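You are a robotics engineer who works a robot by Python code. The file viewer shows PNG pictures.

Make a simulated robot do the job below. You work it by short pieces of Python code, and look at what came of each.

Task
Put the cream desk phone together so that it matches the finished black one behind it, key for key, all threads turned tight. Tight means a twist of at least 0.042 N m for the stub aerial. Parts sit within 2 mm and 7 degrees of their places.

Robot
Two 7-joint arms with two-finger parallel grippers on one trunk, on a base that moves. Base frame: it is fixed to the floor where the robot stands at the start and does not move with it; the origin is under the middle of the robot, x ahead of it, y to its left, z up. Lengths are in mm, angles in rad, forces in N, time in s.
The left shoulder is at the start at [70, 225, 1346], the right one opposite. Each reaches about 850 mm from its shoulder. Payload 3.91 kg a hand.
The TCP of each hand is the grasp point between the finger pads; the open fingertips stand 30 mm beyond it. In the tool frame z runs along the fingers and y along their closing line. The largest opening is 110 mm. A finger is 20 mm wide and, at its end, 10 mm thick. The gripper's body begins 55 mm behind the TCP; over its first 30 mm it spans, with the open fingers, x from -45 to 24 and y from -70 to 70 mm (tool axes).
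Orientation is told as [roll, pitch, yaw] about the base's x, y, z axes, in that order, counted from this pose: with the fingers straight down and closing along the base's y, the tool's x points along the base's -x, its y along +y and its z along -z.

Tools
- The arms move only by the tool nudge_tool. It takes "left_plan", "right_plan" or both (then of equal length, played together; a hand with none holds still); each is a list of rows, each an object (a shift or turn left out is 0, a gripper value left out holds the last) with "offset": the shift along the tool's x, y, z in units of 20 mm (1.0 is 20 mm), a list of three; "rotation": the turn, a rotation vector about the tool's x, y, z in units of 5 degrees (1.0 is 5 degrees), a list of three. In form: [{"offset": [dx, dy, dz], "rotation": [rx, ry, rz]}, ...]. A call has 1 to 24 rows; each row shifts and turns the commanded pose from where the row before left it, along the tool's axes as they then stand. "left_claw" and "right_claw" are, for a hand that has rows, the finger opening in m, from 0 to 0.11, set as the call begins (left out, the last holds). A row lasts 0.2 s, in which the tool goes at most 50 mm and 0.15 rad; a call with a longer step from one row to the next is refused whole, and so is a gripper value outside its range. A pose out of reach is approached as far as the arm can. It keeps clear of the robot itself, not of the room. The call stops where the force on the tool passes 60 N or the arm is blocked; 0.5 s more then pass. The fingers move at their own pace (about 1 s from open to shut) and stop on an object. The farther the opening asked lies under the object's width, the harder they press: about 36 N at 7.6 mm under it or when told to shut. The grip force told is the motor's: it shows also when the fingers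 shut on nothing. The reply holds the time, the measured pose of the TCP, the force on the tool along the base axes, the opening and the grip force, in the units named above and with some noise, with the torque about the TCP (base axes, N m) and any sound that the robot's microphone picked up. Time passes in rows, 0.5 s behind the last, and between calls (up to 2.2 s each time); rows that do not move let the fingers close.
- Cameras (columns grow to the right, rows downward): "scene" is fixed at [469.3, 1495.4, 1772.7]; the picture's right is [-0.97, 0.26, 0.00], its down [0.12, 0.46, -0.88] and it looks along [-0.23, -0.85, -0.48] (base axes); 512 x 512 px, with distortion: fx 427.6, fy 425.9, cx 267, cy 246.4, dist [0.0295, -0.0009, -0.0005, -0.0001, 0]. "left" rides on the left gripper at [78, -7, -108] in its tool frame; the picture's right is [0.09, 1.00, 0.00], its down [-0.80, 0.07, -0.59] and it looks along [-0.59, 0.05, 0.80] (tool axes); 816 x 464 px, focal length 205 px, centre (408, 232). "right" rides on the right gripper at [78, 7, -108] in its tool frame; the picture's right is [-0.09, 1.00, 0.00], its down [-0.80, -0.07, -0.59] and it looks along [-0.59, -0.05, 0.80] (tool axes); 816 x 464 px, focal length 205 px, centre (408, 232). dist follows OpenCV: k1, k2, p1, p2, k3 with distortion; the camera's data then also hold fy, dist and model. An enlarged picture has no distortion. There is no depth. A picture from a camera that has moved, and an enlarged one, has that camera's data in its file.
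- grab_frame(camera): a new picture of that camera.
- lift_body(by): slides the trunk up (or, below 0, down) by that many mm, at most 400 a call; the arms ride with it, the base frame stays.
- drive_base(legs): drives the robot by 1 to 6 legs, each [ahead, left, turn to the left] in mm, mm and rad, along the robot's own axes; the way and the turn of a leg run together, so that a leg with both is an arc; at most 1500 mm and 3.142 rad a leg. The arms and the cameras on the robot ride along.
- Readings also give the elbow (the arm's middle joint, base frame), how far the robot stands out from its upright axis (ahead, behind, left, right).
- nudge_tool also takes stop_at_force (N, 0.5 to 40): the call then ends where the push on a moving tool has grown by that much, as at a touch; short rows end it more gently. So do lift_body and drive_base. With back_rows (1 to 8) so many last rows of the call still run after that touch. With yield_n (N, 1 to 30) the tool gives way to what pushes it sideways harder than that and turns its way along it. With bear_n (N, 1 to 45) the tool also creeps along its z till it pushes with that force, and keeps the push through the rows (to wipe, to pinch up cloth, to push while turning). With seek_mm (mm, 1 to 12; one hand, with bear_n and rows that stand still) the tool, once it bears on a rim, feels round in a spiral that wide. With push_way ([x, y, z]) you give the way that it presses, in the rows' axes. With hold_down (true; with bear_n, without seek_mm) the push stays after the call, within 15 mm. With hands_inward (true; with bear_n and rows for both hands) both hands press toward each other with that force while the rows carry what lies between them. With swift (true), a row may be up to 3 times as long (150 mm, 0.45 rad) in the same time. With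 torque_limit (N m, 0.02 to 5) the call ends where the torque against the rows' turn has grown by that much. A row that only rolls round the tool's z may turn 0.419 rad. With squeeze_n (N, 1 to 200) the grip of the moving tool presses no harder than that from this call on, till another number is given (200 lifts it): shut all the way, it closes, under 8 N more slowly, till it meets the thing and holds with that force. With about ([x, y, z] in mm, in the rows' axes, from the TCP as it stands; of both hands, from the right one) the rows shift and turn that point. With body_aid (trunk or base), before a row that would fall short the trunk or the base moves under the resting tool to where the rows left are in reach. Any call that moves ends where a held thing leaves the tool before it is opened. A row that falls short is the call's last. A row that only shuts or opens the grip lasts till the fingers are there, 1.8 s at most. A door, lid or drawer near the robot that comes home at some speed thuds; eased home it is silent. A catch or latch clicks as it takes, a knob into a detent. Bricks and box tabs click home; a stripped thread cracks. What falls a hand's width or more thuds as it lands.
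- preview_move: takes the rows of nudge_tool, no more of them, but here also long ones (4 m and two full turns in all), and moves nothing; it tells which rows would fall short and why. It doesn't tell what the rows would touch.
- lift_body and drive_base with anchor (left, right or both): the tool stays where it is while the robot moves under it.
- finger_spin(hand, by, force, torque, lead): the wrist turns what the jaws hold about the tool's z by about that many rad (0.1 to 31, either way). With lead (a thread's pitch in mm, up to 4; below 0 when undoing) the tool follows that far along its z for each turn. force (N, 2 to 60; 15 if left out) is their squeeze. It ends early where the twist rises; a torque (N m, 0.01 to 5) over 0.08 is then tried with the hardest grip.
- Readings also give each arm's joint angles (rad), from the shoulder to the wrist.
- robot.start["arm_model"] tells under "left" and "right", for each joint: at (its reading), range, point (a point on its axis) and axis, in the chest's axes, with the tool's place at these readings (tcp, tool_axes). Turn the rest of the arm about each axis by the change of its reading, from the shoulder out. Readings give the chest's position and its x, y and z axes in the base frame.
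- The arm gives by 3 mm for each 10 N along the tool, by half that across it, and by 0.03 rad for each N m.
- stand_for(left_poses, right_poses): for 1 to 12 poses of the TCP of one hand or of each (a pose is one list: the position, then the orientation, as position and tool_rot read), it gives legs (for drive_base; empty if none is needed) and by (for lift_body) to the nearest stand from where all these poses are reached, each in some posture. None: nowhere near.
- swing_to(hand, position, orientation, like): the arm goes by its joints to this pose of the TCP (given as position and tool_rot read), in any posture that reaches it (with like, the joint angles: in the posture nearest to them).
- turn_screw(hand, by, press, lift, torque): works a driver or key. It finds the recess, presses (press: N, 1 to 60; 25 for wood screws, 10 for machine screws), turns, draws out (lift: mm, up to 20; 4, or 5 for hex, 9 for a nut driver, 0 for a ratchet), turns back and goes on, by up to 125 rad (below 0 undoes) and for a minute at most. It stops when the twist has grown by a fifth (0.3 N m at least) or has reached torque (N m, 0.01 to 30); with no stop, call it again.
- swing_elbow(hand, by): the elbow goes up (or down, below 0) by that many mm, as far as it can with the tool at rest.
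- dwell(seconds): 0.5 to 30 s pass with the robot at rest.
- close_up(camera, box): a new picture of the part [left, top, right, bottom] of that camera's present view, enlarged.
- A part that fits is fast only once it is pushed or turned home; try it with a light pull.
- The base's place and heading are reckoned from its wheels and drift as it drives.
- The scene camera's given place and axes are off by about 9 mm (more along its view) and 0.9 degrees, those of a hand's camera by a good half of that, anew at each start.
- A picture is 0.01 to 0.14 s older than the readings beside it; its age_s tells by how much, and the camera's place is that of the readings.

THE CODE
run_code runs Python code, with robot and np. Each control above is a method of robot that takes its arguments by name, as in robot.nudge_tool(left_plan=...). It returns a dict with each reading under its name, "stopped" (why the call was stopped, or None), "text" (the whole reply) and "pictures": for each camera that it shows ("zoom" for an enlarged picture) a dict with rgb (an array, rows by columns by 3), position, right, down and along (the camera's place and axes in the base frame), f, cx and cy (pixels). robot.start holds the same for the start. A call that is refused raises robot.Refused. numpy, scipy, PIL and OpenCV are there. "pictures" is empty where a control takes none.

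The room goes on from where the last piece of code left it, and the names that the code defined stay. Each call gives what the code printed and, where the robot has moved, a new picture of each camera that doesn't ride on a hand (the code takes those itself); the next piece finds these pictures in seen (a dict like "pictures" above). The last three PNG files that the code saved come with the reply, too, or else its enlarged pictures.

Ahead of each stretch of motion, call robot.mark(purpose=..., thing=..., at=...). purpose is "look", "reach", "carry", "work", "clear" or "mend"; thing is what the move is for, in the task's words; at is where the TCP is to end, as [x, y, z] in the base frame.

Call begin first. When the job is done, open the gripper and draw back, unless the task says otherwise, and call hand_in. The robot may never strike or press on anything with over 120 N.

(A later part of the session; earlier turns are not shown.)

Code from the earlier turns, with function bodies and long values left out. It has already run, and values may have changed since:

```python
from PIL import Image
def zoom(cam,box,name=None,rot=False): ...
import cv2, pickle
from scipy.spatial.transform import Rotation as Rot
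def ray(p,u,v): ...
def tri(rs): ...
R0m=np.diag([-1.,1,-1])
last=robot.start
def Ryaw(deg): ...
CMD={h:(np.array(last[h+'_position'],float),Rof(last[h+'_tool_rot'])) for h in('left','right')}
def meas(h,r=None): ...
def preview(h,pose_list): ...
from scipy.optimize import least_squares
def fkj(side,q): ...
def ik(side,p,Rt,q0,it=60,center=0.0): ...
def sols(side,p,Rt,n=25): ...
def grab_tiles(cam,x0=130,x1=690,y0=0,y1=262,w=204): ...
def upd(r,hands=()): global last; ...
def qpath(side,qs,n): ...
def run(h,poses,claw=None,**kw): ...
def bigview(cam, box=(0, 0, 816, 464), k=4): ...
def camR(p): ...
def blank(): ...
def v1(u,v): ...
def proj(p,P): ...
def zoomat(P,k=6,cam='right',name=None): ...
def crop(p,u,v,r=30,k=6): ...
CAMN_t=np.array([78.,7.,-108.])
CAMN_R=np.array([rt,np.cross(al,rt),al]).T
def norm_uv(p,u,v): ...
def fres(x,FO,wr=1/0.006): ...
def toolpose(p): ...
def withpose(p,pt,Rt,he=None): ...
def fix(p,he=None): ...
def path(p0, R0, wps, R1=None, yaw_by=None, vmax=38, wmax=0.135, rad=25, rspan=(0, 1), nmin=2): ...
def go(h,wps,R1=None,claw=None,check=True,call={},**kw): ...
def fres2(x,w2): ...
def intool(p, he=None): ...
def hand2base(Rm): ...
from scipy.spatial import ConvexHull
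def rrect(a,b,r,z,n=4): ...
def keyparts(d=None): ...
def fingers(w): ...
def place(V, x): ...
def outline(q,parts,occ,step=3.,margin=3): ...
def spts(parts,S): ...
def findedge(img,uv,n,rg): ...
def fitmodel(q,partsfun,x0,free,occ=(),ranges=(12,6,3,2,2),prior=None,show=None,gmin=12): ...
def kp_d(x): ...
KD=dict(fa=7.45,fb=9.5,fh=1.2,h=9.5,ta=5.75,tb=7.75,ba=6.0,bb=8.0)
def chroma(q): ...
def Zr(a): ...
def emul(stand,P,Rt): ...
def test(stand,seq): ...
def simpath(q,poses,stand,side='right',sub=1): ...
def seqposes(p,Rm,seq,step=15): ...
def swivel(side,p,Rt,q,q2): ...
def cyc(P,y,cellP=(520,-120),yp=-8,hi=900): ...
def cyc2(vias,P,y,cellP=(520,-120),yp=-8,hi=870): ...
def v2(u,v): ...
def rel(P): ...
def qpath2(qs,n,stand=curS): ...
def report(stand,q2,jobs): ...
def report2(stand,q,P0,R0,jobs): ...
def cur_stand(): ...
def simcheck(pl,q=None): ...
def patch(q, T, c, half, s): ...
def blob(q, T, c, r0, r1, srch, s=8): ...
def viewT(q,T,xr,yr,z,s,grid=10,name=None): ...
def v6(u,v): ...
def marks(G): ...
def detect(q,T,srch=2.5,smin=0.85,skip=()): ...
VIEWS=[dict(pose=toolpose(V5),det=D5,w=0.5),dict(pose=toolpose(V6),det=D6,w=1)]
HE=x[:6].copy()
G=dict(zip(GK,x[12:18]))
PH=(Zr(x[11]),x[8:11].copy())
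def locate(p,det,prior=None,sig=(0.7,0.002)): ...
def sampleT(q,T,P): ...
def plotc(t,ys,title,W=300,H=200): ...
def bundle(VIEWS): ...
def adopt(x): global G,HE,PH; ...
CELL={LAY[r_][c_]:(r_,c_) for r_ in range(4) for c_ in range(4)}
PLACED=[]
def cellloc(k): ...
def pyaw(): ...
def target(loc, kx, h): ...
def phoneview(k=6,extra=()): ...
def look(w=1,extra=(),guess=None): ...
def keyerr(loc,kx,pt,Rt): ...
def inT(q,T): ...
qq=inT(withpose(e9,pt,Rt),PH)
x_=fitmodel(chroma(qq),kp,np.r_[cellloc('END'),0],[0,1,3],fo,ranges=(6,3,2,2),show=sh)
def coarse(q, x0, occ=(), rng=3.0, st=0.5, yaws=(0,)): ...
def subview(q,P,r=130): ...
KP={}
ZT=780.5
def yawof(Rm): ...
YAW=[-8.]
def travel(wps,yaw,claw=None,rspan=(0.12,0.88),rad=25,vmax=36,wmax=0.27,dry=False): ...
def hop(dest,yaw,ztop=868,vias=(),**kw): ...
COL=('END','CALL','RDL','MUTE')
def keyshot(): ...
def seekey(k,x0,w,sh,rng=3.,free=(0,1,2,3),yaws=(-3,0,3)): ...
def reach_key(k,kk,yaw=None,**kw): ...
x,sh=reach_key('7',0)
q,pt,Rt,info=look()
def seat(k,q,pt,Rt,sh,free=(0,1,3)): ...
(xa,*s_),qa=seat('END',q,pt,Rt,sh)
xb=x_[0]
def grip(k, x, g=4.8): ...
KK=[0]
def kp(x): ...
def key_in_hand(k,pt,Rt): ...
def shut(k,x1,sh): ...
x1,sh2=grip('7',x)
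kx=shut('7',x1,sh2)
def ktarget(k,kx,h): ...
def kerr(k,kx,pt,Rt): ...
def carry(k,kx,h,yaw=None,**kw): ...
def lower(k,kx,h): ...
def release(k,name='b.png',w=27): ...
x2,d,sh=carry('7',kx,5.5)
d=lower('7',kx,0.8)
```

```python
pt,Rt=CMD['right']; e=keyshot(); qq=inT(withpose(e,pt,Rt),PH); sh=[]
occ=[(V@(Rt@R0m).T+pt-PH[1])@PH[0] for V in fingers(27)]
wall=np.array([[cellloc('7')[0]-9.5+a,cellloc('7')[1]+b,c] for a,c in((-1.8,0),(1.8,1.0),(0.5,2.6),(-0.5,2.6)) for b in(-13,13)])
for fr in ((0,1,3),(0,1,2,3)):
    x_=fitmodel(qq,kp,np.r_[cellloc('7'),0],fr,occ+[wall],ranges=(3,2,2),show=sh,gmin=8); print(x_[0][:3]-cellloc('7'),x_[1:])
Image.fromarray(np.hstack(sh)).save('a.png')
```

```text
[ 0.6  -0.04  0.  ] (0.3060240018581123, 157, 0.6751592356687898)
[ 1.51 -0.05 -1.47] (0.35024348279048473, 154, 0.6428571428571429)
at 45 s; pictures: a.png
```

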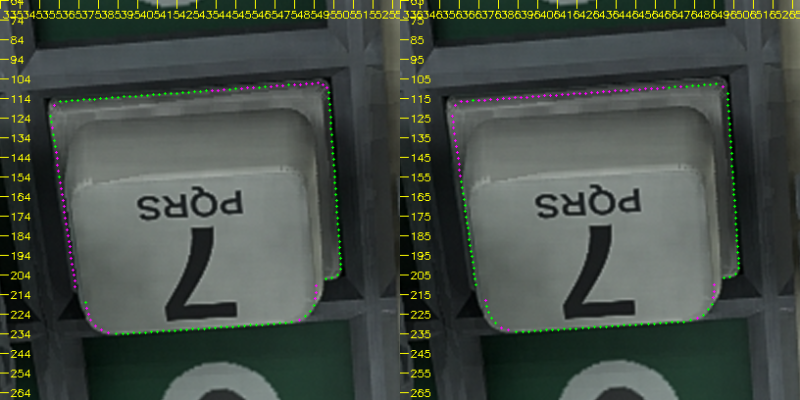

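```python
KD.update(fa=7.48,fb=9.48,h=9.63,ta=5.77,tb=7.78,ba=6.02,bb=8.03)
def lower(k,kx,h):
    p0,R0=CMD['right']; d,e=keyerr(cellloc(k),np.r_[kx[:3],kx[3]-KK[0]*np.pi/2],p0,R0)
    R1=R0@Rot.from_rotvec([0,0,np.radians(e[2])]).as_matrix() if abs(e[2])>0.7 else R0
    tp=p0+PH[0]@([0,0,h]-d)
    r=run('right',[(np.r_[tp[:2],p0[2]+(tp[2]-p0[2])*0.3],R1),(tp,R1)]); assert not r['stopped']
    q,pt,Rt,info=look(); return kerr(k,kx,pt,Rt)[0]
def overlay(q,z,name=None,s=10,xr=(-42,42),yr=(-52,52)):
    im=viewT(q,PH,xr,yr,z,s,0)
    for j in PLACED:
        U=rrect(KD['ta'],KD['tb'],2,KD['h'])+cellloc(j); U=np.stack([(yr[1]-U[:,1])*s,(xr[1]-U[:,0])*s],1)
        cv2.polylines(im,[(U*16).astype(np.int32)],True,(0,255,255),1,cv2.LINE_AA,4)
    if name: Image.fromarray(im).save(name)
    return im
KK[0]=0
x,sh=reach_key('2',0)
q,pt,Rt,info=look(); print('table z',(pt+Rt@R0m@x[:3]),'cam',inT(q,PH)['position'])
overlay(q,9.63,'b.png')
x1,sh2=grip('2',x); kx=shut('2',x1,sh2)
Image.fromarray(np.hstack(sh+sh2)).save('a.png')
```

```text
sim n 9 True mg 0.38 j 2 elb [  77. -219. -300.] q6@cam -1.53 end [-0.03 -0.02  0.09  1.44  0.08 -1.42 -0.09]
right pos [ 574.  -257.7  825.2] err [-1.48 -0.72 -3.3 ] rot err [ 1.56 -6.95 -1.49] F [0.2, 0.8, -0.4] w 27.0 gf 0.0 stop None t 47.4
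  expect [ -0.     0.21 -46.08] 0.20466675860904812
  key 2 [ -0.16   1.24 -45.82] yaw 0.2 [  0.23 147.     0.99]
  look [ 575.21 -257.7   826.07] [ 5.12  1.12 -4.58] {'n': 16, 'rms': 0.24, 'd': array([-1.52, -0.19,  0.03]), 'dr': array([0.5, 2. , 0.1]), 'sd': array([0.04, 0.06, 0.16])} vs CMD [-0.27 -0.73 -2.43]
table z [ 575.11 -256.21  780.26] cam [  -0.04 -135.1   128.74]
right pos [ 574.4 -255.1  814.1] err [-0.94  0.6  -3.41] rot err [ 0.5  -7.86  2.17] F [-0.4, -0.9, -0.5] w 27.0 gf 0.0 stop None t 48.3
  key 2 [ -0.59  -0.2  -35.09] yaw -0.4 [  0.31 158.     0.98]
right pos [ 574.2 -255.   813.8] err [-1.14  0.7  -3.71] rot err [-1.92  0.33  2.18] F [-0.6, 0.2, 1.0] w 16.0 gf 10.0 stop None t 49.9
  key 2 [  0.2   -0.18 -35.09] yaw -0.3 [ 0.33 67.    0.99]
at 50 s; pictures: scene, b.png, a.png
```

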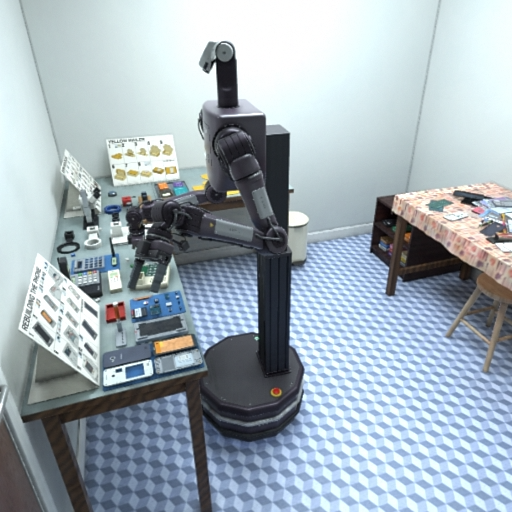

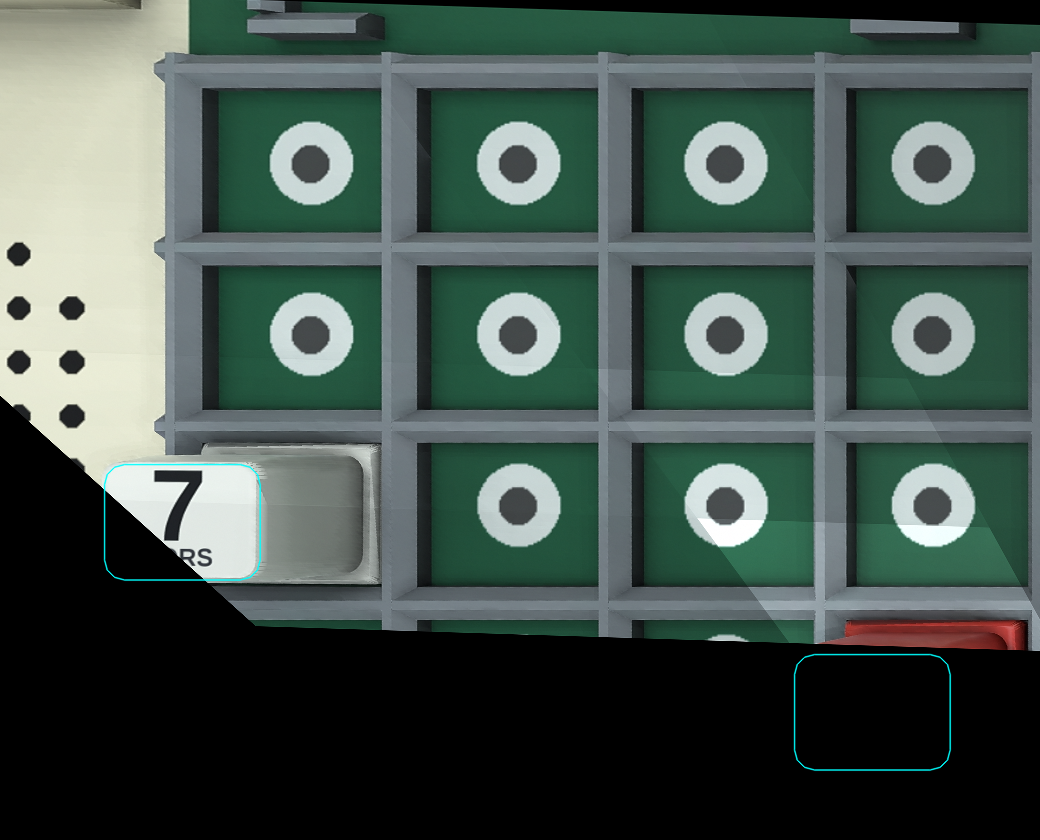

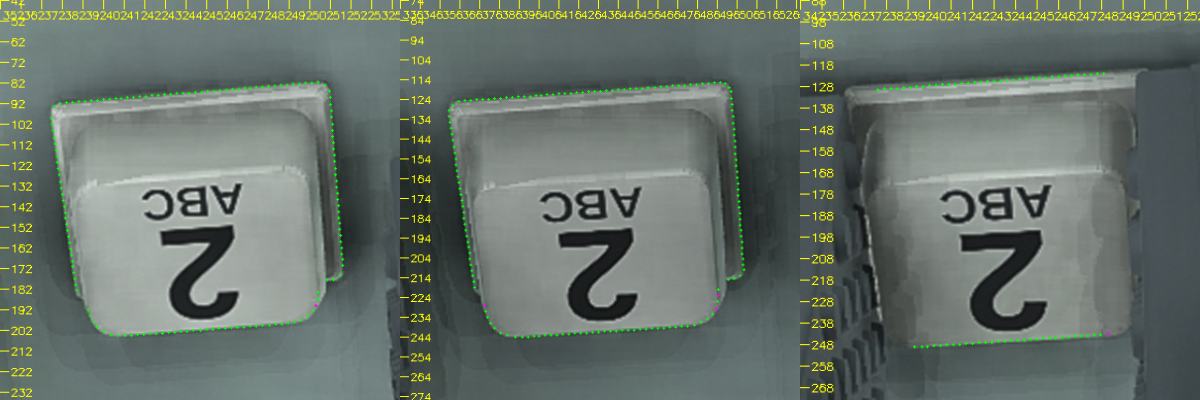

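```python
CMD['right']=(CMD['right'][0]+[-0.3,-0.4,-2.2],Ryaw(yawof(CMD['right'][1])))
NOW=[None,None]
def track(pt,Rt,gain=0.3):
    NOW[:]=[pt,Rt]; p,Rm=CMD['right']; dy=(yawof(Rt)-yawof(Rm)+180)%360-180
    CMD['right']=(p+gain*(pt-p),Zr(np.radians(dy)*gain)@Rm)
def carry(k,kx,h,yaw=None,**kw):
    tp,tR=ktarget(k,kx,h); y=yawof(tR); y=(y+120)%360-120 if yaw is None else yaw+((y-yaw+180)%360-180)
    robot.mark(purpose='carry',thing=k+' key',at=(tp-[0,0,h]).tolist())
    r=hop(tp,y,ztop=kw.pop('ztop',874),**kw); assert r['right_finger_force']>6 and r['right_width']>10
    q,pt,Rt,info=look(); sh=[]
    x2,e,s=seekey(k,kx,r['right_width'],sh,rng=0.3,free=(0,3),yaws=(0,))
    d,e=kerr(k,kx,pt,Rt); track(pt,Rt)
    return x2,d,sh
def lower(k,kx,h):
    p0,R0=CMD['right']; d,e=keyerr(cellloc(k),np.r_[kx[:3],kx[3]-KK[0]*np.pi/2],*NOW)
    R1=R0@Rot.from_rotvec([0,0,np.radians(e[2])]).as_matrix() if abs(e[2])>0.7 else R0
    tp=p0+PH[0]@(([0,0,h]-d)*[0.85,0.85,1])
    r=run('right',[(np.r_[tp[:2],p0[2]+(tp[2]-p0[2])*0.3],R1),(tp,R1)]); assert not r['stopped']
    q,pt,Rt,info=look(); NOW[:]=[pt,Rt]; return kerr(k,kx,pt,Rt)[0]
def release(k,w=27):
    robot.mark(purpose='clear',thing=k+' key',at=CMD['right'][0].tolist())
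    r=run('right',[CMD['right']],claw=w); PLACED.append(k)
    q,pt,Rt,info=look(); track(pt,Rt)
    e=zoom('right',[345,178,481,255]); qq=inT(withpose(e,pt,Rt),PH); im=e['rgb'].copy()
    for j in PLACED:
        U=proj(qq,rrect(KD['ta'],KD['tb'],2,KD['h'])+cellloc(j)); cv2.polylines(im,[(U*16).astype(np.int32)],True,(0,255,255),1,cv2.LINE_AA,4)
    return np.ascontiguousarray(im[::-1,::-1][64:,200:700])
def put(k,kx,h1=5.5,h2=1.5,**kw):
    x2,d,sh=carry(k,kx,h1,**kw)
    assert np.abs(d[:2]).max()<3 and abs(x2[0]-kx[0])<0.6
    d=lower(k,kx,h2)
    assert np.abs(d[:2]).max()<1.0 and d[2]<h2+1.6
    return release(k)
def fetch(k,kk,g=4.8,yaw=None,**kw):
    KK[0]=kk
    x,sh=reach_key(k,kk,yaw,**kw)
    assert np.abs(x[:2]).max()<4 and abs(x[2]+48)<4
    x1,sh2=grip(k,x,g); kx=shut(k,x1,sh2)
    return kx,np.hstack(sh2)
im=put('2',kx); Image.fromarray(im).save('a.png')
```

```text
sim n 8 True mg 0.39 j 2 elb [  59. -216. -300.] q6@cam -1.54 end [-0.09  0.   -0.4   1.55  0.27 -1.47  0.26]
right pos [541.4 -96.9 851. ] err [0.17 2.2  0.78] rot err [ 3.84 -1.51  2.28] F [-0.6, 0.8, 0.2] w 16.0 gf 10.4 stop None t 51.9
  look [541.44 -98.18 851.25] [ 1.81 -1.79 -7.48] {'n': 56, 'rms': 0.26, 'd': array([-0.95,  0.93,  0.38]), 'dr': array([-1.4, -0.4,  0.3]), 'sd': array([0.05, 0.04, 0.05])} vs CMD [0.22 0.92 1.03]
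  key 2 [  0.26   0.   -35.09] yaw -0.8 [ 0.37 68.    0.97]
  off cell [0.15 1.01 6.53] deg [ 0.1  -0.1  -0.02]
right pos [541.  -99.7 845. ] err [-0.05 -0.05 -0.5 ] rot err [ 3.84 -1.51  2.38] F [0.2, 0.1, 0.4] w 16.0 gf 9.9 stop None t 52.7
  look [ 540.73 -100.09  846.05] [ 2.81 -1.24 -7.45] {'n': 57, 'rms': 0.27, 'd': array([-1.1 , -0.3 ,  0.65]), 'dr': array([-1.1, -0.8, -0.9]), 'sd': array([0.04, 0.03, 0.05])} vs CMD [-0.31 -0.44  0.54]
  off cell [-0.31 -0.95  1.32] deg [ 0.16 -0.07  0.01]
right pos [540.7 -99.5 845.5] err [-0.35  0.15 -0.  ] rot err [ 3.97 -0.52  2.37] F [0.5, 0.6, -0.7] w 26.9 gf 0.0 stop None t 53.2
  look [540.65 -99.9  846.43] [ 1.76 -0.83 -7.45] {'n': 56, 'rms': 0.27, 'd': array([-0.14, -1.13, -0.06]), 'dr': array([-0.4, -0.6, -0.9]), 'sd': array([0.05, 0.03, 0.05])} vs CMD [-0.4  -0.25  0.93]
at 53 s; pictures: scene, a.png
```

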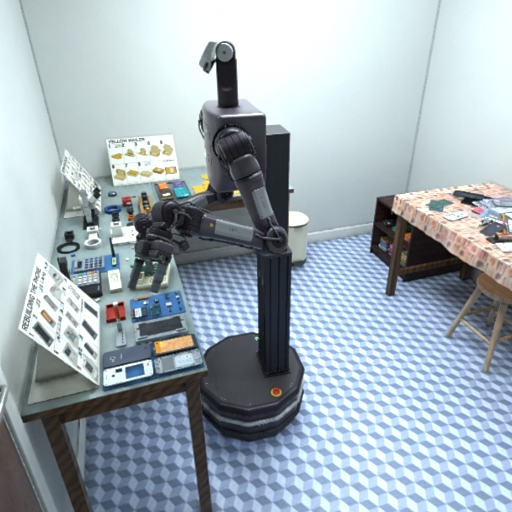

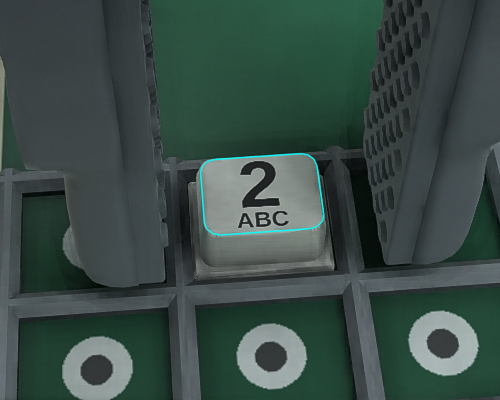

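```python
def travel(wps,yaw,claw=None,rspan=(0.12,0.88),rad=25,vmax=36,wmax=0.27,dry=False,tail=(3.5,1.2,0)):
    p0,R0=CMD['right']; y0=YAW[0]+((yawof(R0)-YAW[0]+180)%360-180); dy=np.radians(yaw-y0)
    end=np.array(wps[-1],float); wps=list(wps[:-1])+[end+[0,0,7 if tail else 0]]
    Rv=Ryaw(y0); pl=path(p0,Rv,wps,Ryaw(yaw),yaw_by=dy,vmax=vmax,wmax=wmax,rad=rad,rspan=rspan)
    pl+=[(end+[0,0,t],pl[-1][1]) for t in tail]
    pl=[(p,R0@Rv.T@Rm) for p,Rm in pl]     # pure rolls about the tool's z
    simcheck(pl); t=preview('right',pl[:24])['text']
    if dry: print(t[:200]); return
    if 'every row' not in t: raise Exception(t)
    assert len(pl)<=24
    r=run('right',pl,claw); YAW[0]=yaw
    if r['stopped']: raise Exception(r['stopped'])
    return r
kx,a=fetch('CALL',0)
Image.fromarray(a).save('a.png')
im=put('CALL',kx); Image.fromarray(im).save('b.png')
```

```text
sim n 10 True mg 0.4 j 2 elb [  77. -218. -300.] q6@cam -1.52 end [ 0.11  0.02 -0.04  1.29 -0.13 -1.4  -0.27]
right pos [ 619.  -210.5  828. ] err [ 0.42 -0.35 -0.5 ] rot err [ 4.11  3.02 -4.4 ] F [-0.1, -0.6, 0.3] w 26.9 gf 0.1 stop None t 55.5
  expect [ -0.62  -0.39 -47.51] 0.3216279608529494
  key CALL [  0.62  -0.57 -49.  ] yaw -0.1 [  0.31 146.     0.97]
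right pos [ 621.1 -209.2  815.8] err [1.72 1.21 1.47] rot err [ 4.96  1.2  -1.95] F [-0.5, -0.1, 1.0] w 26.9 gf 0.0 stop None t 56.4
  key CALL [ -1.03   0.69 -35.61] yaw -0.2 [  0.27 158.     0.91]
right pos [ 619.8 -209.9  814.2] err [ 0.42  0.51 -0.13] rot err [ 1.94  5.31 -1.96] F [-0.8, 0.2, 0.9] w 15.9 gf 10.4 stop None t 58.0
  key CALL [ -0.63  -0.04 -35.61] yaw 0.4 [ 0.23 77.    0.96]
  sim n 10 True mg 0.4 j 2 elb [  92. -220. -299.] q6@cam -1.54 end [-0.15  0.02 -0.27  1.62  0.22 -1.47  0.2 ]
right pos [ 535.4 -143.3  851.5] err [-0.47  1.5   0.75] rot err [3.11 0.57 1.55] F [0.1, 0.1, 0.0] w 15.8 gf 10.5 stop None t 60.2
  look [ 536.64 -144.57  851.29] [ 1.3   0.21 -8.24] {'n': 57, 'rms': 0.27, 'd': array([-0.99,  0.79,  0.07]), 'dr': array([-1.5,  1. , -1.8]), 'sd': array([0.05, 0.03, 0.09])} vs CMD [0.76 0.23 0.54]
  key CALL [ -0.54  -0.   -35.61] yaw 0.2 [ 0.18 76.    1.  ]
  off cell [0.72 0.38 6.04] deg [ 0.07  0.01 -0.07]
right pos [ 534.6 -144.2  844.6] err [-0.85  0.77 -1.77] rot err [3.11 0.57 1.92] F [-0.1, -1.1, -0.5] w 15.8 gf 10.6 stop None t 60.9
  look [ 535.58 -145.15  846.04] [ 0.99  1.71 -8.24] {'n': 57, 'rms': 0.28, 'd': array([-0.79,  0.41,  1.34]), 'dr': array([-0.3, -0.7, -0.9]), 'sd': array([0.05, 0.02, 0.09])} vs CMD [ 0.13 -0.18 -0.33]
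  off cell [-0.3  -0.35  0.79] deg [ 0.06  0.1  -0.07]
right pos [ 535.  -144.   844.6] err [-0.45  0.97 -1.77] rot err [1.41 2.83 1.92] F [0.3, -0.1, -0.1] w 27.1 gf 0.1 stop None t 61.8
  look [ 536.04 -144.89  846.  ] [-0.42  2.44 -8.24] {'n': 56, 'rms': 0.28, 'd': array([-0.7 ,  0.48,  1.27]), 'dr': array([-0.6, -0.9, -1. ]), 'sd': array([0.05, 0.02, 0.1 ])} vs CMD [ 0.59  0.08 -0.37]
at 62 s; pictures: scene, a.png, b.png
```

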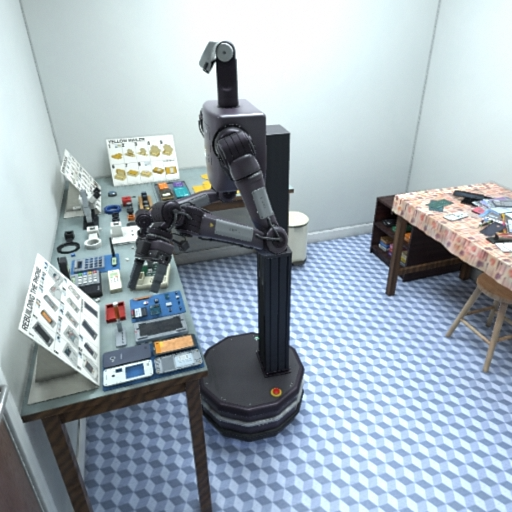

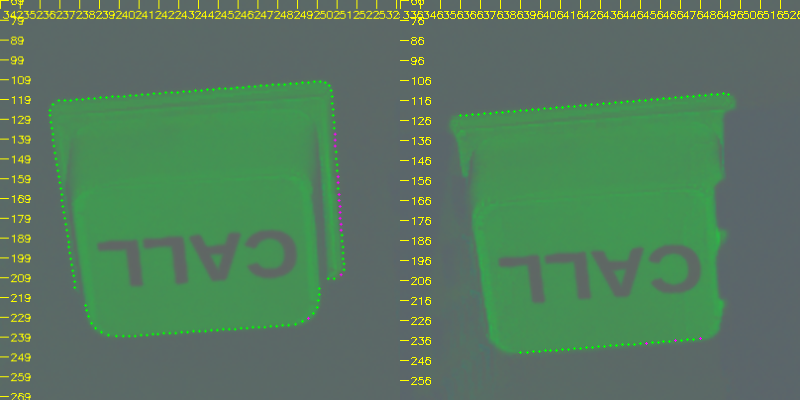

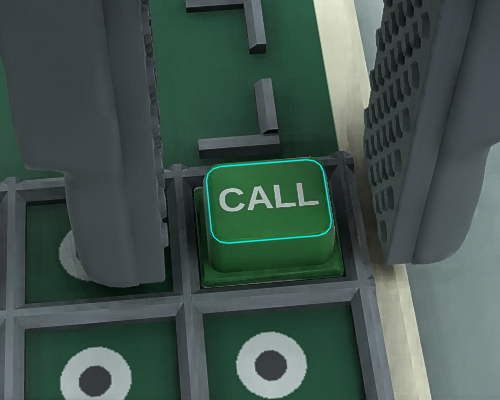

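```python
def lower(k,kx,h,gain=0.6):
    p0,R0=CMD['right']; d,e=keyerr(cellloc(k),np.r_[kx[:3],kx[3]-KK[0]*np.pi/2],*NOW)
    R1=R0@Rot.from_rotvec([0,0,np.radians(e[2])]).as_matrix() if abs(e[2])>0.7 else R0
    tp=p0+PH[0]@(([0,0,h]-d)*[gain,gain,1]+[0,0,0.2])
    r=run('right',[(np.r_[tp[:2],p0[2]+(tp[2]-p0[2])*0.5],R1),(tp,R1)]); assert not r['stopped']
    q,pt,Rt,info=look(); NOW[:]=[pt,Rt]; return kerr(k,kx,pt,Rt)[0]
def grip(k,x,g=4.8):
    p0,R0=CMD['right']; Hh=R0@R0m
    d=np.array([x[0]*0.6,x[1]*0.6,x[2]+KD['h']-g+30]); R1=R0@Rot.from_rotvec([0,0,-x[3]]).as_matrix() if abs(x[3])>0.012 else R0
    r=run('right',[(p0+Hh@(d*[1,1,0.45]),R1),(p0+Hh@(d*[1,1,0.88]),R1),(p0+Hh@d,R1)])
    assert not r['stopped']
    sh=[]; x1,e,s=seekey(k,[0,0,-30-KD['h']+g,0],r['right_width'],sh,rng=2.1)
    return x1,sh
kx,a=fetch('1',1)
Image.fromarray(a).save('a.png')
x2,d,sh=carry('1',kx,5.5); zoom('right',[330,175,466,252],'b.png',True);
```

```text
sim n 8 True mg 0.41 j 2 elb [  39. -224. -299.] q6@cam -1.52 end [-0.22  0.01 -0.06  1.62  0.01 -1.4  -0.1 ]
right pos [ 522.6 -205.6  828.3] err [ 1.8  0.7 -0.2] rot err [ 1.53  3.26 -3.04] F [-0.2, -0.4, -0.1] w 27.1 gf 0.1 stop None t 63.7
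  expect [ -1.37  -0.11 -47.87] 0.18001853720643235
  key 1 [ -0.88   0.77 -48.48] yaw 0.5 [  0.21 144.     0.99]
right pos [ 520.1 -206.3  813. ] err [-0.11 -0.38 -1.85] rot err [ 1.53  3.26 -3.04] F [-0.3, 0.9, -0.1] w 27.1 gf 0.2 stop None t 64.7
  key 1 [ -0.34   0.11 -33.55] yaw 0.5 [  0.26 156.     0.97]
right pos [ 520.  -206.4  813.1] err [-0.21 -0.48 -1.75] rot err [ 1.68  2.28 -3.04] F [-0.2, 0.5, -0.5] w 11.8 gf 11.7 stop None t 66.5
  key 1 [  0.61  -0.39 -33.55] yaw 0.9 [ 0.15 50.    1.  ]
  sim n 11 True mg 0.41 j 2 elb [  19. -225. -296.] q6@cam -1.54 end [-0.01  0.05 -0.38  1.5  -0.44 -1.46 -0.6 ]
Traceback (most recent call last):
  File "code71", line 10, in carry
    r=hop(tp,y,ztop=kw.pop('ztop',874),**kw); assert r['right_finger_force']>6 and r['right_width']>10
  File "code66", line 18, in hop
    return travel([np.r_[p0[:2],ztop]]+[np.array(v,float) for v in vias]+[np.r_[dest[:2],ztop],dest],yaw,**kw)
  File "code72", line 12, in travel
    r=run('right',pl,claw); YAW[0]=yaw
  File "code19", line 5, in run
    r=upd(robot.nudge_tool(**args,**kw))
          ~~~~~~~~~~~~~~~~^^^^^^^^^^^^^
Refused: row 2 steps farther than a row can; nothing moved
at 66 s; pictures: scene, a.png
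```

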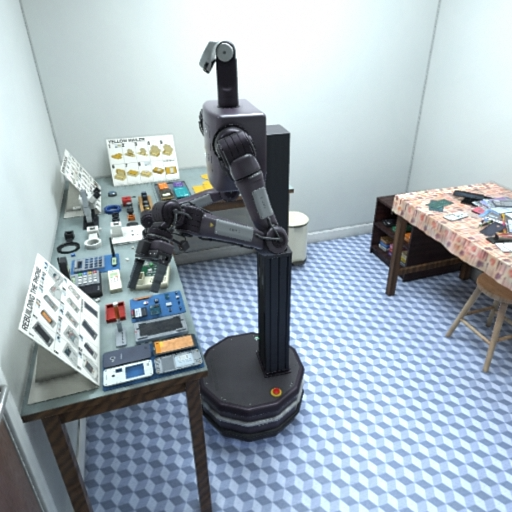

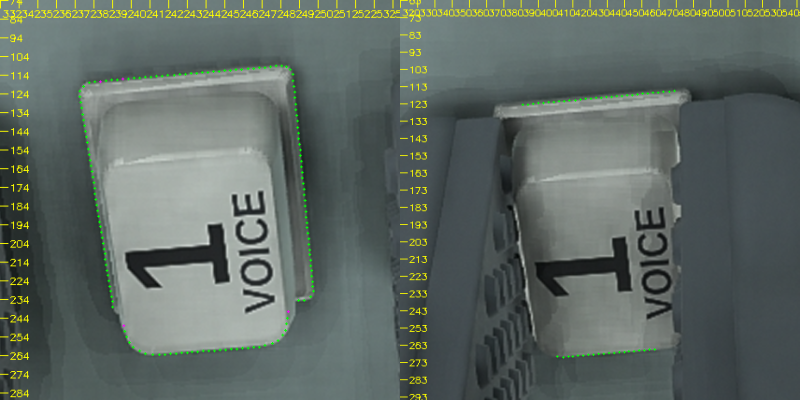

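```python
def travel(wps,yaw,claw=None,rspan=(0.1,0.9),rad=25,vmax=36,wmax=0.146,dry=False,tail=(3.5,1.2,0)):
    p0,R0=CMD['right']; y0=YAW[0]+((yawof(R0)-YAW[0]+180)%360-180); dy=np.radians(yaw-y0)
    end=np.array(wps[-1],float); wps=list(wps[:-1])+[end+[0,0,7 if tail else 0]]
    Rv=Ryaw(y0); pl=path(p0,Rv,wps,Ryaw(yaw),yaw_by=dy,vmax=vmax,wmax=wmax,rad=rad,rspan=rspan)
    pl+=[(end+[0,0,t],pl[-1][1]) for t in tail]
    pl=[(p,R0@Rv.T@Rm) for p,Rm in pl]
    simcheck(pl); sub=pl if len(pl)<=24 else [pl[i] for i in np.linspace(0,len(pl)-1,24).round().astype(int)]
    t=preview('right',sub)['text']
    if dry: print(t[:200]); return
    if 'every row' not in t: raise Exception(t)
    while pl:
        n=len(pl) if len(pl)<=24 else min(24,len(pl)-len(tail)-1)
        r=run('right',pl[:n],claw); pl=pl[n:]; claw=None
        if r['stopped']: raise Exception(r['stopped'])
    YAW[0]=yaw
    return r
x2,d,sh=carry('1',kx,5.5); zoom('right',[330,175,466,252],'b.png',True);
```

```text
sim n 15 True mg 0.41 j 2 elb [  19. -225. -296.] q6@cam -1.54 end [-0.01  0.05 -0.38  1.5  -0.44 -1.46 -0.6 ]
right pos [545.2 -76.5 848.3] err [ 0.77  0.43 -0.39] rot err [ 5.85  5.18 -1.39] F [0.0, -0.3, 0.3] w 11.8 gf 12.1 stop None t 69.9
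  look [545.9  -77.62 848.85] [ 6.28 -4.57 81.21] {'n': 34, 'rms': 0.18, 'd': array([ 0.64, -0.17,  0.18]), 'dr': array([-1.4,  2.7,  0.3]), 'sd': array([0.07, 0.03, 0.1 ])} vs CMD [ 1.47 -0.68  0.16]
  key 1 [  0.33  -0.7  -33.55] yaw 0.6 [ 0.23 56.    0.73]
  off cell [ 1.35 -0.32  5.67] deg [ 0.27  0.36 -0.17]
at 70 s; pictures: scene, b.png
```

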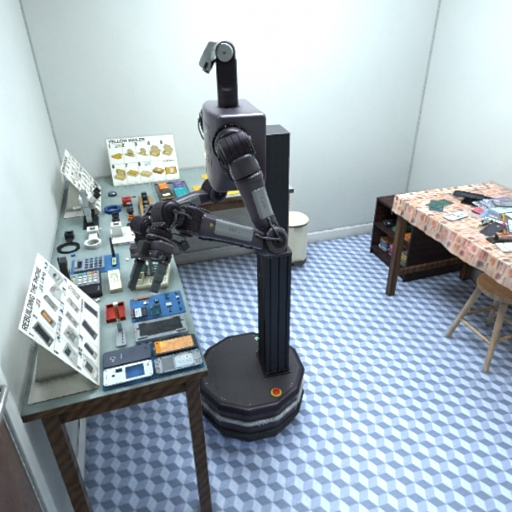

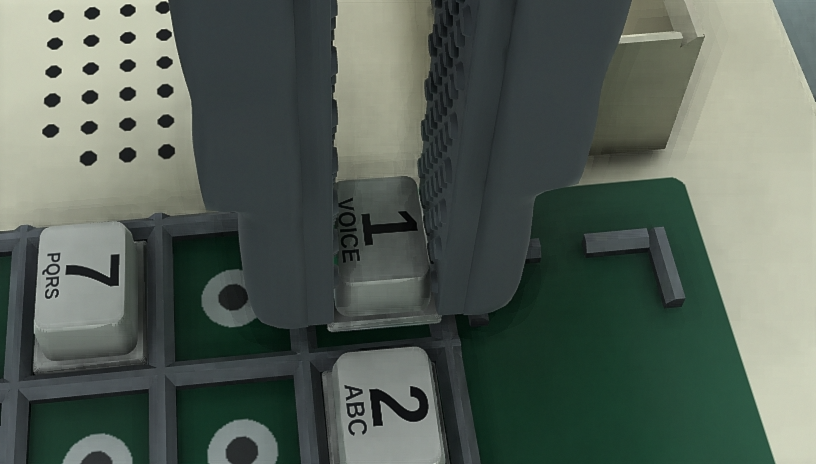

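```python
sel=[VIEWS[i] for i in (0,1,2,5,6,9,10,13,len(VIEWS)-1)]
xb=bundle(sel)
d=lower('1',kx,1.8,0.8)
assert np.abs(d[:2]).max()<1.0
Image.fromarray(release('1',23)).save('a.png')
```

```text
HE [ 4.18  4.76 -4.24] [-0.15 -3.22 -3.31] sd [0.15 0.16 0.18] [0.83 0.92 0.48] finger [9.65 0.65]
PH [ 512.84 -106.26  809.69] -7.704026852553617 sd [0.37 0.32 0.32]
G [18.46 22.41  0.45 76.88  0.02  5.84] rms 0.5914957875943427
right pos [542.7 -77.4 844.7] err [-1.14 -0.66 -0.37] rot err [ 5.85  5.17 -2.49] F [-0.3, -0.4, -0.2] w 11.8 gf 12.2 stop None t 70.5
  look [544.29 -77.53 844.79] [ 7.44 -3.88 81.19] {'n': 31, 'rms': 0.17, 'd': array([-0.27, -1.15,  0.09]), 'dr': array([-2.5,  2.5, -0.7]), 'sd': array([0.07, 0.02, 0.1 ])} vs CMD [ 0.46 -0.79 -0.29]
  off cell [-0.3  -0.47  1.6 ] deg [ 0.23  0.42 -0.2 ]
right pos [543.  -76.9 844.5] err [-0.84 -0.16 -0.57] rot err [ 1.9   5.78 -2.5 ] F [-0.1, 0.0, -0.3] w 22.9 gf 0.1 stop None t 71.3
  look [544.63 -76.97 844.61] [ 7.59 -3.47 81.18] {'n': 20, 'rms': 0.21, 'd': array([ 0.42, -0.81, -0.79]), 'dr': array([-2. ,  1.7, -1.2]), 'sd': array([0.07, 0.03, 0.1 ])} vs CMD [ 0.79 -0.23 -0.46]
at 71 s; pictures: scene, a.png
```

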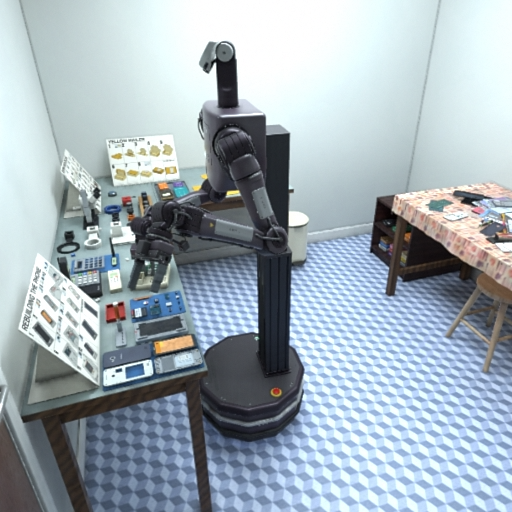

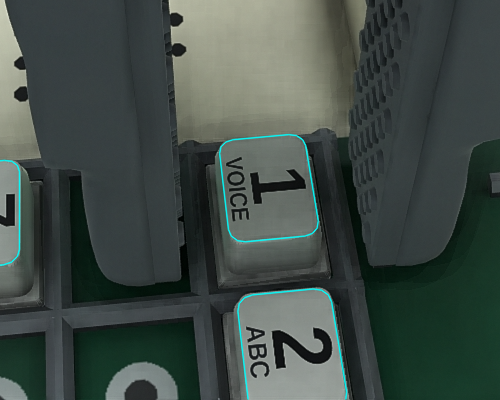

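```python
def put(k,kx,h1=5.5,h2=1.8,w=27,**kw):
    x2,d,sh=carry(k,kx,h1,**kw)
    assert np.abs(d[:2]).max()<3 and abs(x2[0]-kx[0])<0.7
    d=lower(k,kx,h2,0.6 if np.abs(d[:2]).max()<1 else 0.75)
    assert np.abs(d[:2]).max()<1.0 and d[2]<h2+1.6
    return release(k,w)
kx,a=fetch('6',1)
Image.fromarray(a).save('a.png')
im=put('6',kx,w=23); Image.fromarray(im).save('b.png')
```

```text
sim n 14 True mg 0.4 j 2 elb [  77. -228. -299.] q6@cam - end [-0.04  0.11  0.43  1.4  -0.66 -1.37 -1.01]
right pos [ 541.9 -374.5  828.5] err [-0.77  0.75  0.  ] rot err [2.97 5.31 5.02] F [0.5, -0.1, -0.1] w 22.9 gf 0.0 stop None t 74.5
  expect [ -0.14  -0.67 -47.82] -0.20168626267482337
  key 6 [  1.52  -0.06 -47.91] yaw -0.6 [  0.18 146.     0.94]
right pos [ 542.  -374.5  813.9] err [-1.01 -0.1  -1.52] rot err [2.97 5.31 5.02] F [0.7, -0.1, -0.1] w 22.9 gf 0.1 stop None t 75.4
  key 6 [ -0.06   0.81 -34.14] yaw -0.7 [  0.28 157.     0.95]
right pos [ 542.3 -375.3  815.6] err [-0.71 -0.9   0.18] rot err [ 0.43  4.1  -1.99] F [-0.4, -1.1, 0.4] w 12.0 gf 13.8 stop None t 76.8
  key 6 [  0.41   0.2  -34.14] yaw 0.4 [ 0.28 58.    0.98]
  sim n 14 True mg 0.39 j 2 elb [  44. -224. -299.] q6@cam - end [-0.13  0.1  -0.27  1.62 -0.55 -1.45 -0.6 ]
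right pos [ 518.2 -120.3  849.4] err [-1.25 -0.52  0.12] rot err [ 5.09  0.28 -0.63] F [-0.5, -0.5, 0.2] w 11.9 gf 13.7 stop None t 79.9
  look [ 519.54 -119.93  849.61] [ 2.09 -3.29 81.92] {'n': 7, 'rms': 0.12, 'd': array([ 0.66,  0.2 , -0.66]), 'dr': array([-1.4,  1.3,  0.2]), 'sd': array([0.08, 0.06, 0.18])} vs CMD [ 0.08 -0.15  0.33]
  key 6 [  0.17   0.04 -34.14] yaw -0.1 [ 0.16 59.    0.68]
  off cell [ 0.03 -0.02  5.83] deg [0.19 0.12 0.07]
right pos [ 518.1 -119.1  846.3] err [-1.36  0.71  0.76] rot err [ 7.07 -0.   -0.98] F [-0.8, -0.4, 0.4] w 11.9 gf 13.5 stop None t 80.7
  look [ 519.7  -120.01  846.69] [ 1.71 -4.83 81.91] {'n': 6, 'rms': 0.12, 'd': array([ 0.95, -1.6 , -0.87]), 'dr': array([-1.1,  0.2,  0.5]), 'sd': array([0.07, 0.07, 0.19])} vs CMD [ 0.24 -0.2   1.14]
  off cell [ 0.22 -0.03  2.91] deg [0.28 0.1  0.06]
right pos [ 518.  -119.1  846.4] err [-1.46  0.71  0.86] rot err [ 5.09  0.28 -0.98] F [0.3, -0.3, 0.1] w 22.9 gf 0.0 stop None t 81.5
  look [ 519.57 -120.02  846.72] [ 2.74 -3.29 81.89] {'n': 6, 'rms': 0.13, 'd': array([ 0.82, -1.59, -0.93]), 'dr': array([-1.3,  0.4,  0.2]), 'sd': array([0.07, 0.07, 0.18])} vs CMD [ 0.11 -0.22  1.17]
at 82 s; pictures: scene, a.png, b.png
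```

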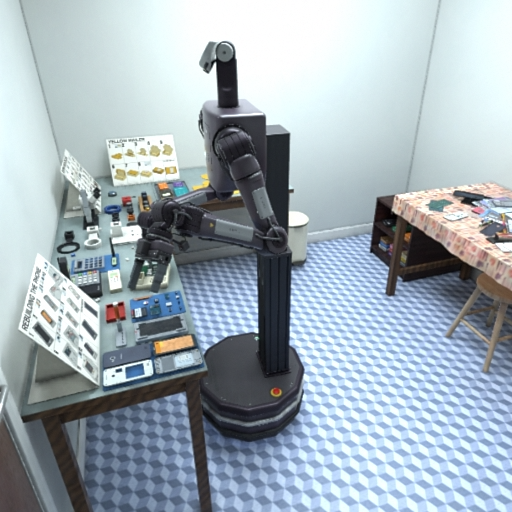

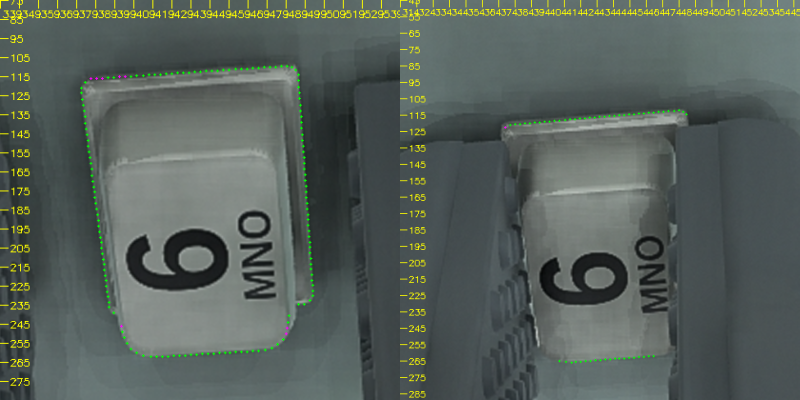

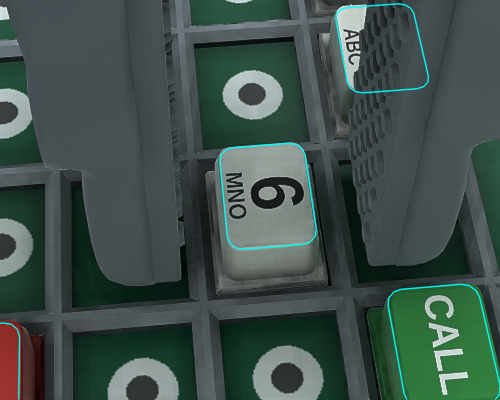

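```python
TPL={}
def body():
    return [np.array([[x,y,z] for x in(-26,26) for y in(-74,74) for z in(54,120)])]
def occluders(pt,Rt,held=True):
    Hh=Rt@R0m; o=fingers(last['right_width'])+body()
    if last['right_finger_force']>3: o=o+[np.array([[x,y,z] for x in(-11,11) for y in(-10,10) for z in(-37,-24)])]
    return [V@Hh.T+pt for V in o]
def visible(q,P,occ):
    U=proj(q,P)
    for V in occ:
        Hh=ConvexHull(proj(q,V))
        if ((U@Hh.equations[:,:2].T+Hh.equations[:,2]).max(1)<0).any(): return False
    return True
def toppts(k): return np.array([[a,b,KD['h']] for a in np.linspace(-5,5,4) for b in np.linspace(-6.6,6.6,5)])+cellloc(k)
def gray(im,k): return im.astype(np.float32)[...,{'END':1,'CALL':0,'RDL':0,'MUTE':0}.get(k,1)]
def learn(q,pt,Rt):
    occ=occluders(pt,Rt)
    for k in PLACED:
        if k not in TPL and visible(q,toppts(k)@PH[0].T+PH[1],occ):
            im,a=patch(q,PH,cellloc(k)+[0,0,KD['h']],6.5,8)
            if im is not None and im.max(-1).min()>0: TPL[k]=gray(im,k)[12:-12]
def detect_keys(q,pt,Rt,srch):
    occ=occluders(pt,Rt); out=[]
    for k,t in TPL.items():
        if not visible(q,toppts(k)@PH[0].T+PH[1],occ): continue
        c=cellloc(k)+[0,0,KD['h']]; im,a=patch(q,PH,c,6.5+srch,8)
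        if im is None: continue
        sc=cv2.matchTemplate(gray(im,k)[12:-12],t,cv2.TM_CCOEFF_NORMED); i,j=np.unravel_index(sc.argmax(),sc.shape)
        if sc[i,j]<0.8 or i in(0,sc.shape[0]-1) or j in(0,sc.shape[1]-1): continue
        di=0.5*(sc[i-1,j]-sc[i+1,j])/(sc[i-1,j]-2*sc[i,j]+sc[i+1,j]); dj=0.5*(sc[i,j-1]-sc[i,j+1])/(sc[i,j-1]-2*sc[i,j]+sc[i,j+1])
        d=np.array([-(i+di-(sc.shape[0]-1)/2)/8,-(j+dj-(sc.shape[1]-1)/2)/8,0])
        out.append((c,norm_uv(q,*proj(q,PH[0]@(c+d)+PH[1])),k,d))
    return out
def locate(p,det,kd=(),prior=None,sig=(0.7,0.002)):
    pt0,Rt0=prior or toolpose(p); M,_=marks(G)
    W=np.array([M[a[0]] for a in det]+[a[0] for a in kd])@PH[0].T+PH[1]; U=np.array([a[1] for a in list(det)+list(kd)]); sg=np.r_[[0.35]*len(det),[0.8]*len(kd)][:,None]
    Rc=CAMN_R@Rot.from_rotvec(HE[3:6]).as_matrix(); t=CAMN_t+HE[:3]
    def f(dd):
        pt=pt0+dd[:3]; Rt=Rot.from_rotvec(dd[3:]).as_matrix()@Rt0; d=(W-(pt+Rt@t))@(Rt@Rc)
        return np.r_[((d[:,:2]/d[:,2:]-U)*1229/sg).ravel(),dd[:3]/(sig[0]*2),dd[3:]/sig[1]]
    s=least_squares(f,np.zeros(6),loss='soft_l1',x_scale=[1,1,1,.005,.005,.005]); sd=np.sqrt(np.diag(np.linalg.inv(s.jac.T@s.jac)))
    return pt0+s.x[:3],Rot.from_rotvec(s.x[3:]).as_matrix()@Rt0,dict(n=(len(det),len(kd)),rms=round(float(np.sqrt(np.mean(s.fun[:-6]**2))),1),d=s.x[:3].round(1).tolist(),sd=sd[:3].round(2).tolist())
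def look(w=1,extra=(),guess=None):
    V=phoneview(extra=list(extra)+[[45,-50,10],[45,50,10],[-42,-52,10],[-42,50,10]]); skip=[('d',)+CELL[k] for k in PLACED]
    pose=toolpose(V); pt,Rt=guess or pose
    q=withpose(V,pt,Rt); det=detect(q,PH,skip=skip); kd=detect_keys(q,pt,Rt,3)
    pt,Rt,info=locate(V,det,kd)
    q=withpose(V,pt,Rt); det=[d for d in detect(q,PH,srch=1.0,skip=skip) if np.abs(d[3]).max()<0.6]; kd=detect_keys(q,pt,Rt,1)
    pt,Rt,info=locate(V,det,kd); print('  look',pt,'yaw %.1f'%yawof(Rt),info,'vs CMD',pt-CMD['right'][0])
    assert sum(info['n'])>=3
    VIEWS.append(dict(pose=pose,det=det,w=w)); q=withpose(V,pt,Rt)
    if info['sd'][2]<0.25: learn(q,pt,Rt)
    return q,pt,Rt,info
q,pt,Rt,info=look(); print(TPL.keys())
kx,a=fetch('#',1)
Image.fromarray(a).save('a.png')
im=put('#',kx,w=23); Image.fromarray(im).save('b.png'); print(TPL.keys())
```

```text
look [ 519.57 -120.02  846.72] yaw 81.9 {'n': (6, 0), 'rms': 0.4, 'd': [0.8, -1.6, -0.9], 'sd': [0.07, 0.07, 0.18]} vs CMD [ 0.07 -0.15  0.82]
dict_keys(['END', 'CALL', '6'])
  sim n 14 True mg 0.44 j 2 elb [  54. -234. -299.] q6@cam - end [ 0.22  0.29  0.24  1.06 -0.79 -1.26 -1.24]
right pos [ 617.7 -383.2  827.3] err [ 0.26 -1.39 -1.2 ] rot err [ 3.72  2.49 -1.06] F [-0.5, 0.2, 0.3] w 22.9 gf 0.0 stop None t 84.6
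  expect [  0.44   0.29 -47.34] 0.045206576301951566
  key # [  1.49   0.25 -47.28] yaw -0.2 [  0.28 146.     0.9 ]
right pos [ 615.7 -380.2  814.4] err [-1.49  0.74 -1.65] rot err [ 3.72  2.49 -1.06] F [0.1, 0.3, 0.2] w 22.9 gf 0.0 stop None t 86.3
  key # [ -0.07  -0.85 -34.82] yaw -0.1 [  0.28 156.     0.73]
right pos [ 615.4 -379.8  814.7] err [-1.79  1.14 -1.35] rot err [ 4.33  5.59 -1.05] F [0.1, -0.4, 0.4] w 11.6 gf 13.6 stop None t 87.9
  key # [ -0.14   0.05 -34.82] yaw 0.6 [ 0.13 46.    0.85]
  sim n 15 True mg 0.41 j 2 elb [  47. -228. -299.] q6@cam -1.49 end [-0.22  0.14 -0.32  1.71 -0.53 -1.44 -0.55]
right pos [ 480.8 -113.8  849.7] err [-1.07  0.33 -0.26] rot err [-0.14 -0.99  0.47] F [0.4, -0.9, -0.5] w 11.6 gf 12.7 stop None t 92.0
  look [ 481.57 -114.04  850.15] yaw 81.7 {'n': (5, 3), 'rms': 0.6, 'd': [-0.7, -1.1, 0.3], 'sd': [0.09, 0.08, 0.15]} vs CMD [-0.31  0.09  0.19]
  key # [ -0.14  -0.13 -34.82] yaw 0.5 [ 0.12 42.    0.9 ]
  off cell [-0.3   0.09  5.69] deg [ 0.07 -0.02  0.02]
right pos [ 479.8 -112.8  846. ] err [-2.16  1.38 -0.32] rot err [-0.14 -0.99  0.36] F [-0.7, -0.7, -0.4] w 11.6 gf 13.2 stop None t 93.0
  look [ 481.51 -113.9   846.18] yaw 81.7 {'n': (6, 4), 'rms': 0.5, 'd': [-1.1, -1.3, 0.8], 'sd': [0.08, 0.07, 0.14]} vs CMD [-0.45  0.28 -0.14]
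  off cell [-0.45  0.21  1.73] deg [0.05 0.09 0.06]
right pos [ 480.3 -112.8  846.4] err [-1.66  1.38  0.08] rot err [0.14 0.99 0.36] F [0.1, -0.6, 0.0] w 22.7 gf 0.2 stop None t 93.8
  look [ 482.13 -114.    846.72] yaw 81.7 {'n': (7, 2), 'rms': 0.4, 'd': [-0.7, -1.2, -0.4], 'sd': [0.08, 0.05, 0.14]} vs CMD [0.18 0.18 0.39]
dict_keys(['END', 'CALL', '6', '2', '#'])
at 94 s; pictures: scene, a.png, b.png
```

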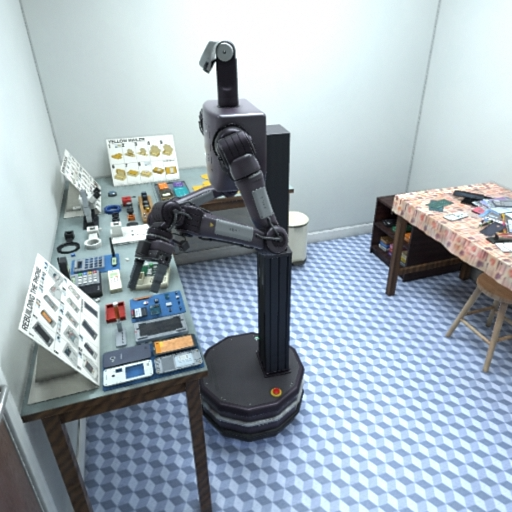

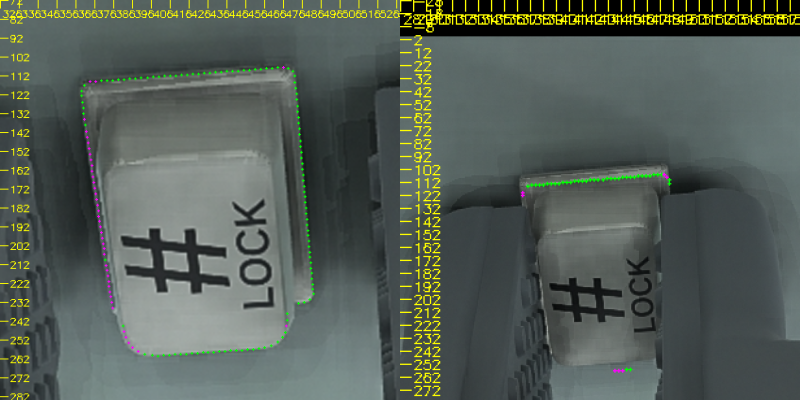

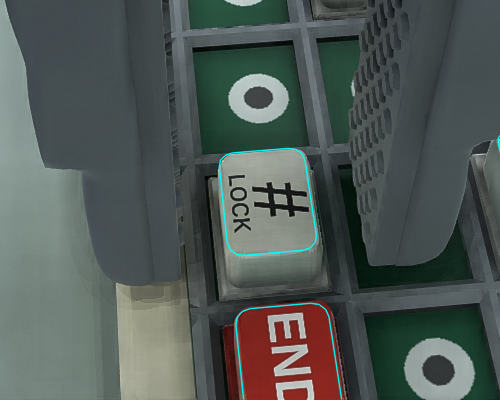

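```python
REF={}
def toppatch(e,x,half):
    im,a=patch(intool(e),(np.eye(3),np.zeros(3)),[x[0],x[1],x[2]+KD['h']],half,10); return im
def keyshift(k,e):
    t,x1=REF[k]; im=gray(toppatch(e,x1,6.5+3),k)
    sc=cv2.matchTemplate(im,t,cv2.TM_CCOEFF_NORMED); i,j=np.unravel_index(sc.argmax(),sc.shape)
    di=0.5*(sc[i-1,j]-sc[i+1,j])/(sc[i-1,j]-2*sc[i,j]+sc[i+1,j]); dj=0.5*(sc[i,j-1]-sc[i,j+1])/(sc[i,j-1]-2*sc[i,j]+sc[i,j+1])
    x=np.array([x1[0]-(i+di-(sc.shape[0]-1)/2)/10,x1[1]-(j+dj-(sc.shape[1]-1)/2)/10,x1[2],0]); print('  held',k,x[:3],'match %.2f'%sc[i,j]); return x,sc[i,j]
def shut(k,x1,sh):
    assert abs(x1[0])<2.5 and abs(x1[1])<1.8 and -37.6<x1[2]<-33.2, x1
    t=gray(toppatch(keyshot(),x1,6.5),k); REF[k]=(t[15:-15] if KK[0]%2==0 else t[:,18:-18],x1)
    r=run('right',[CMD['right']],claw=0,squeeze_n=12)
    w=r['right_width']; assert abs(w-(15.8 if KK[0]%2==0 else 11.8))<1.0 and r['right_finger_force']>6
    e=keyshot(); x2,m=keyshift(k,e); assert m>0.6
    sh.append(cv2.resize(e['rgb'][40:340,280:580],(400,400))); x2[1]=0; return x2
def carry(k,kx,h,yaw=None,**kw):
    tp,tR=ktarget(k,kx,h); y=yawof(tR); y=(y+120)%360-120 if yaw is None else yaw+((y-yaw+180)%360-180)
    robot.mark(purpose='carry',thing=k+' key',at=(tp-[0,0,h]).tolist())
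    r=hop(tp,y,ztop=kw.pop('ztop',874),**kw); assert r['right_finger_force']>6 and r['right_width']>10
    q,pt,Rt,info=look(); x2,m=keyshift(k,keyshot())
    d,e=kerr(k,kx,pt,Rt); track(pt,Rt)
    return x2,d,[]
KK[0]=1
x,sh=reach_key('8',1)
VA=bigview('right',(300,0,600,290),3); Image.fromarray(VA['rgb'][::-1,::-1]).save('a.png')
```

```text
sim n 12 True mg 0.45 j 2 elb [  49. -236. -299.] q6@cam -1.48 end [ 0.28  0.23 -0.03  1.07 -0.82 -1.25 -1.26]
right pos [ 638.9 -270.9  828.1] err [-1.26  0.38 -0.4 ] rot err [ 3.21  4.87 -1.73] F [0.1, -0.3, -0.5] w 22.7 gf 0.0 stop None t 96.7
  expect [ -1.02   0.01 -47.79] 0.11935348584609255
  key 8 [  0.06  -0.02 -47.31] yaw 0.9 [  0.34 142.     0.92]
at 97 s; pictures: scene, a.png
```

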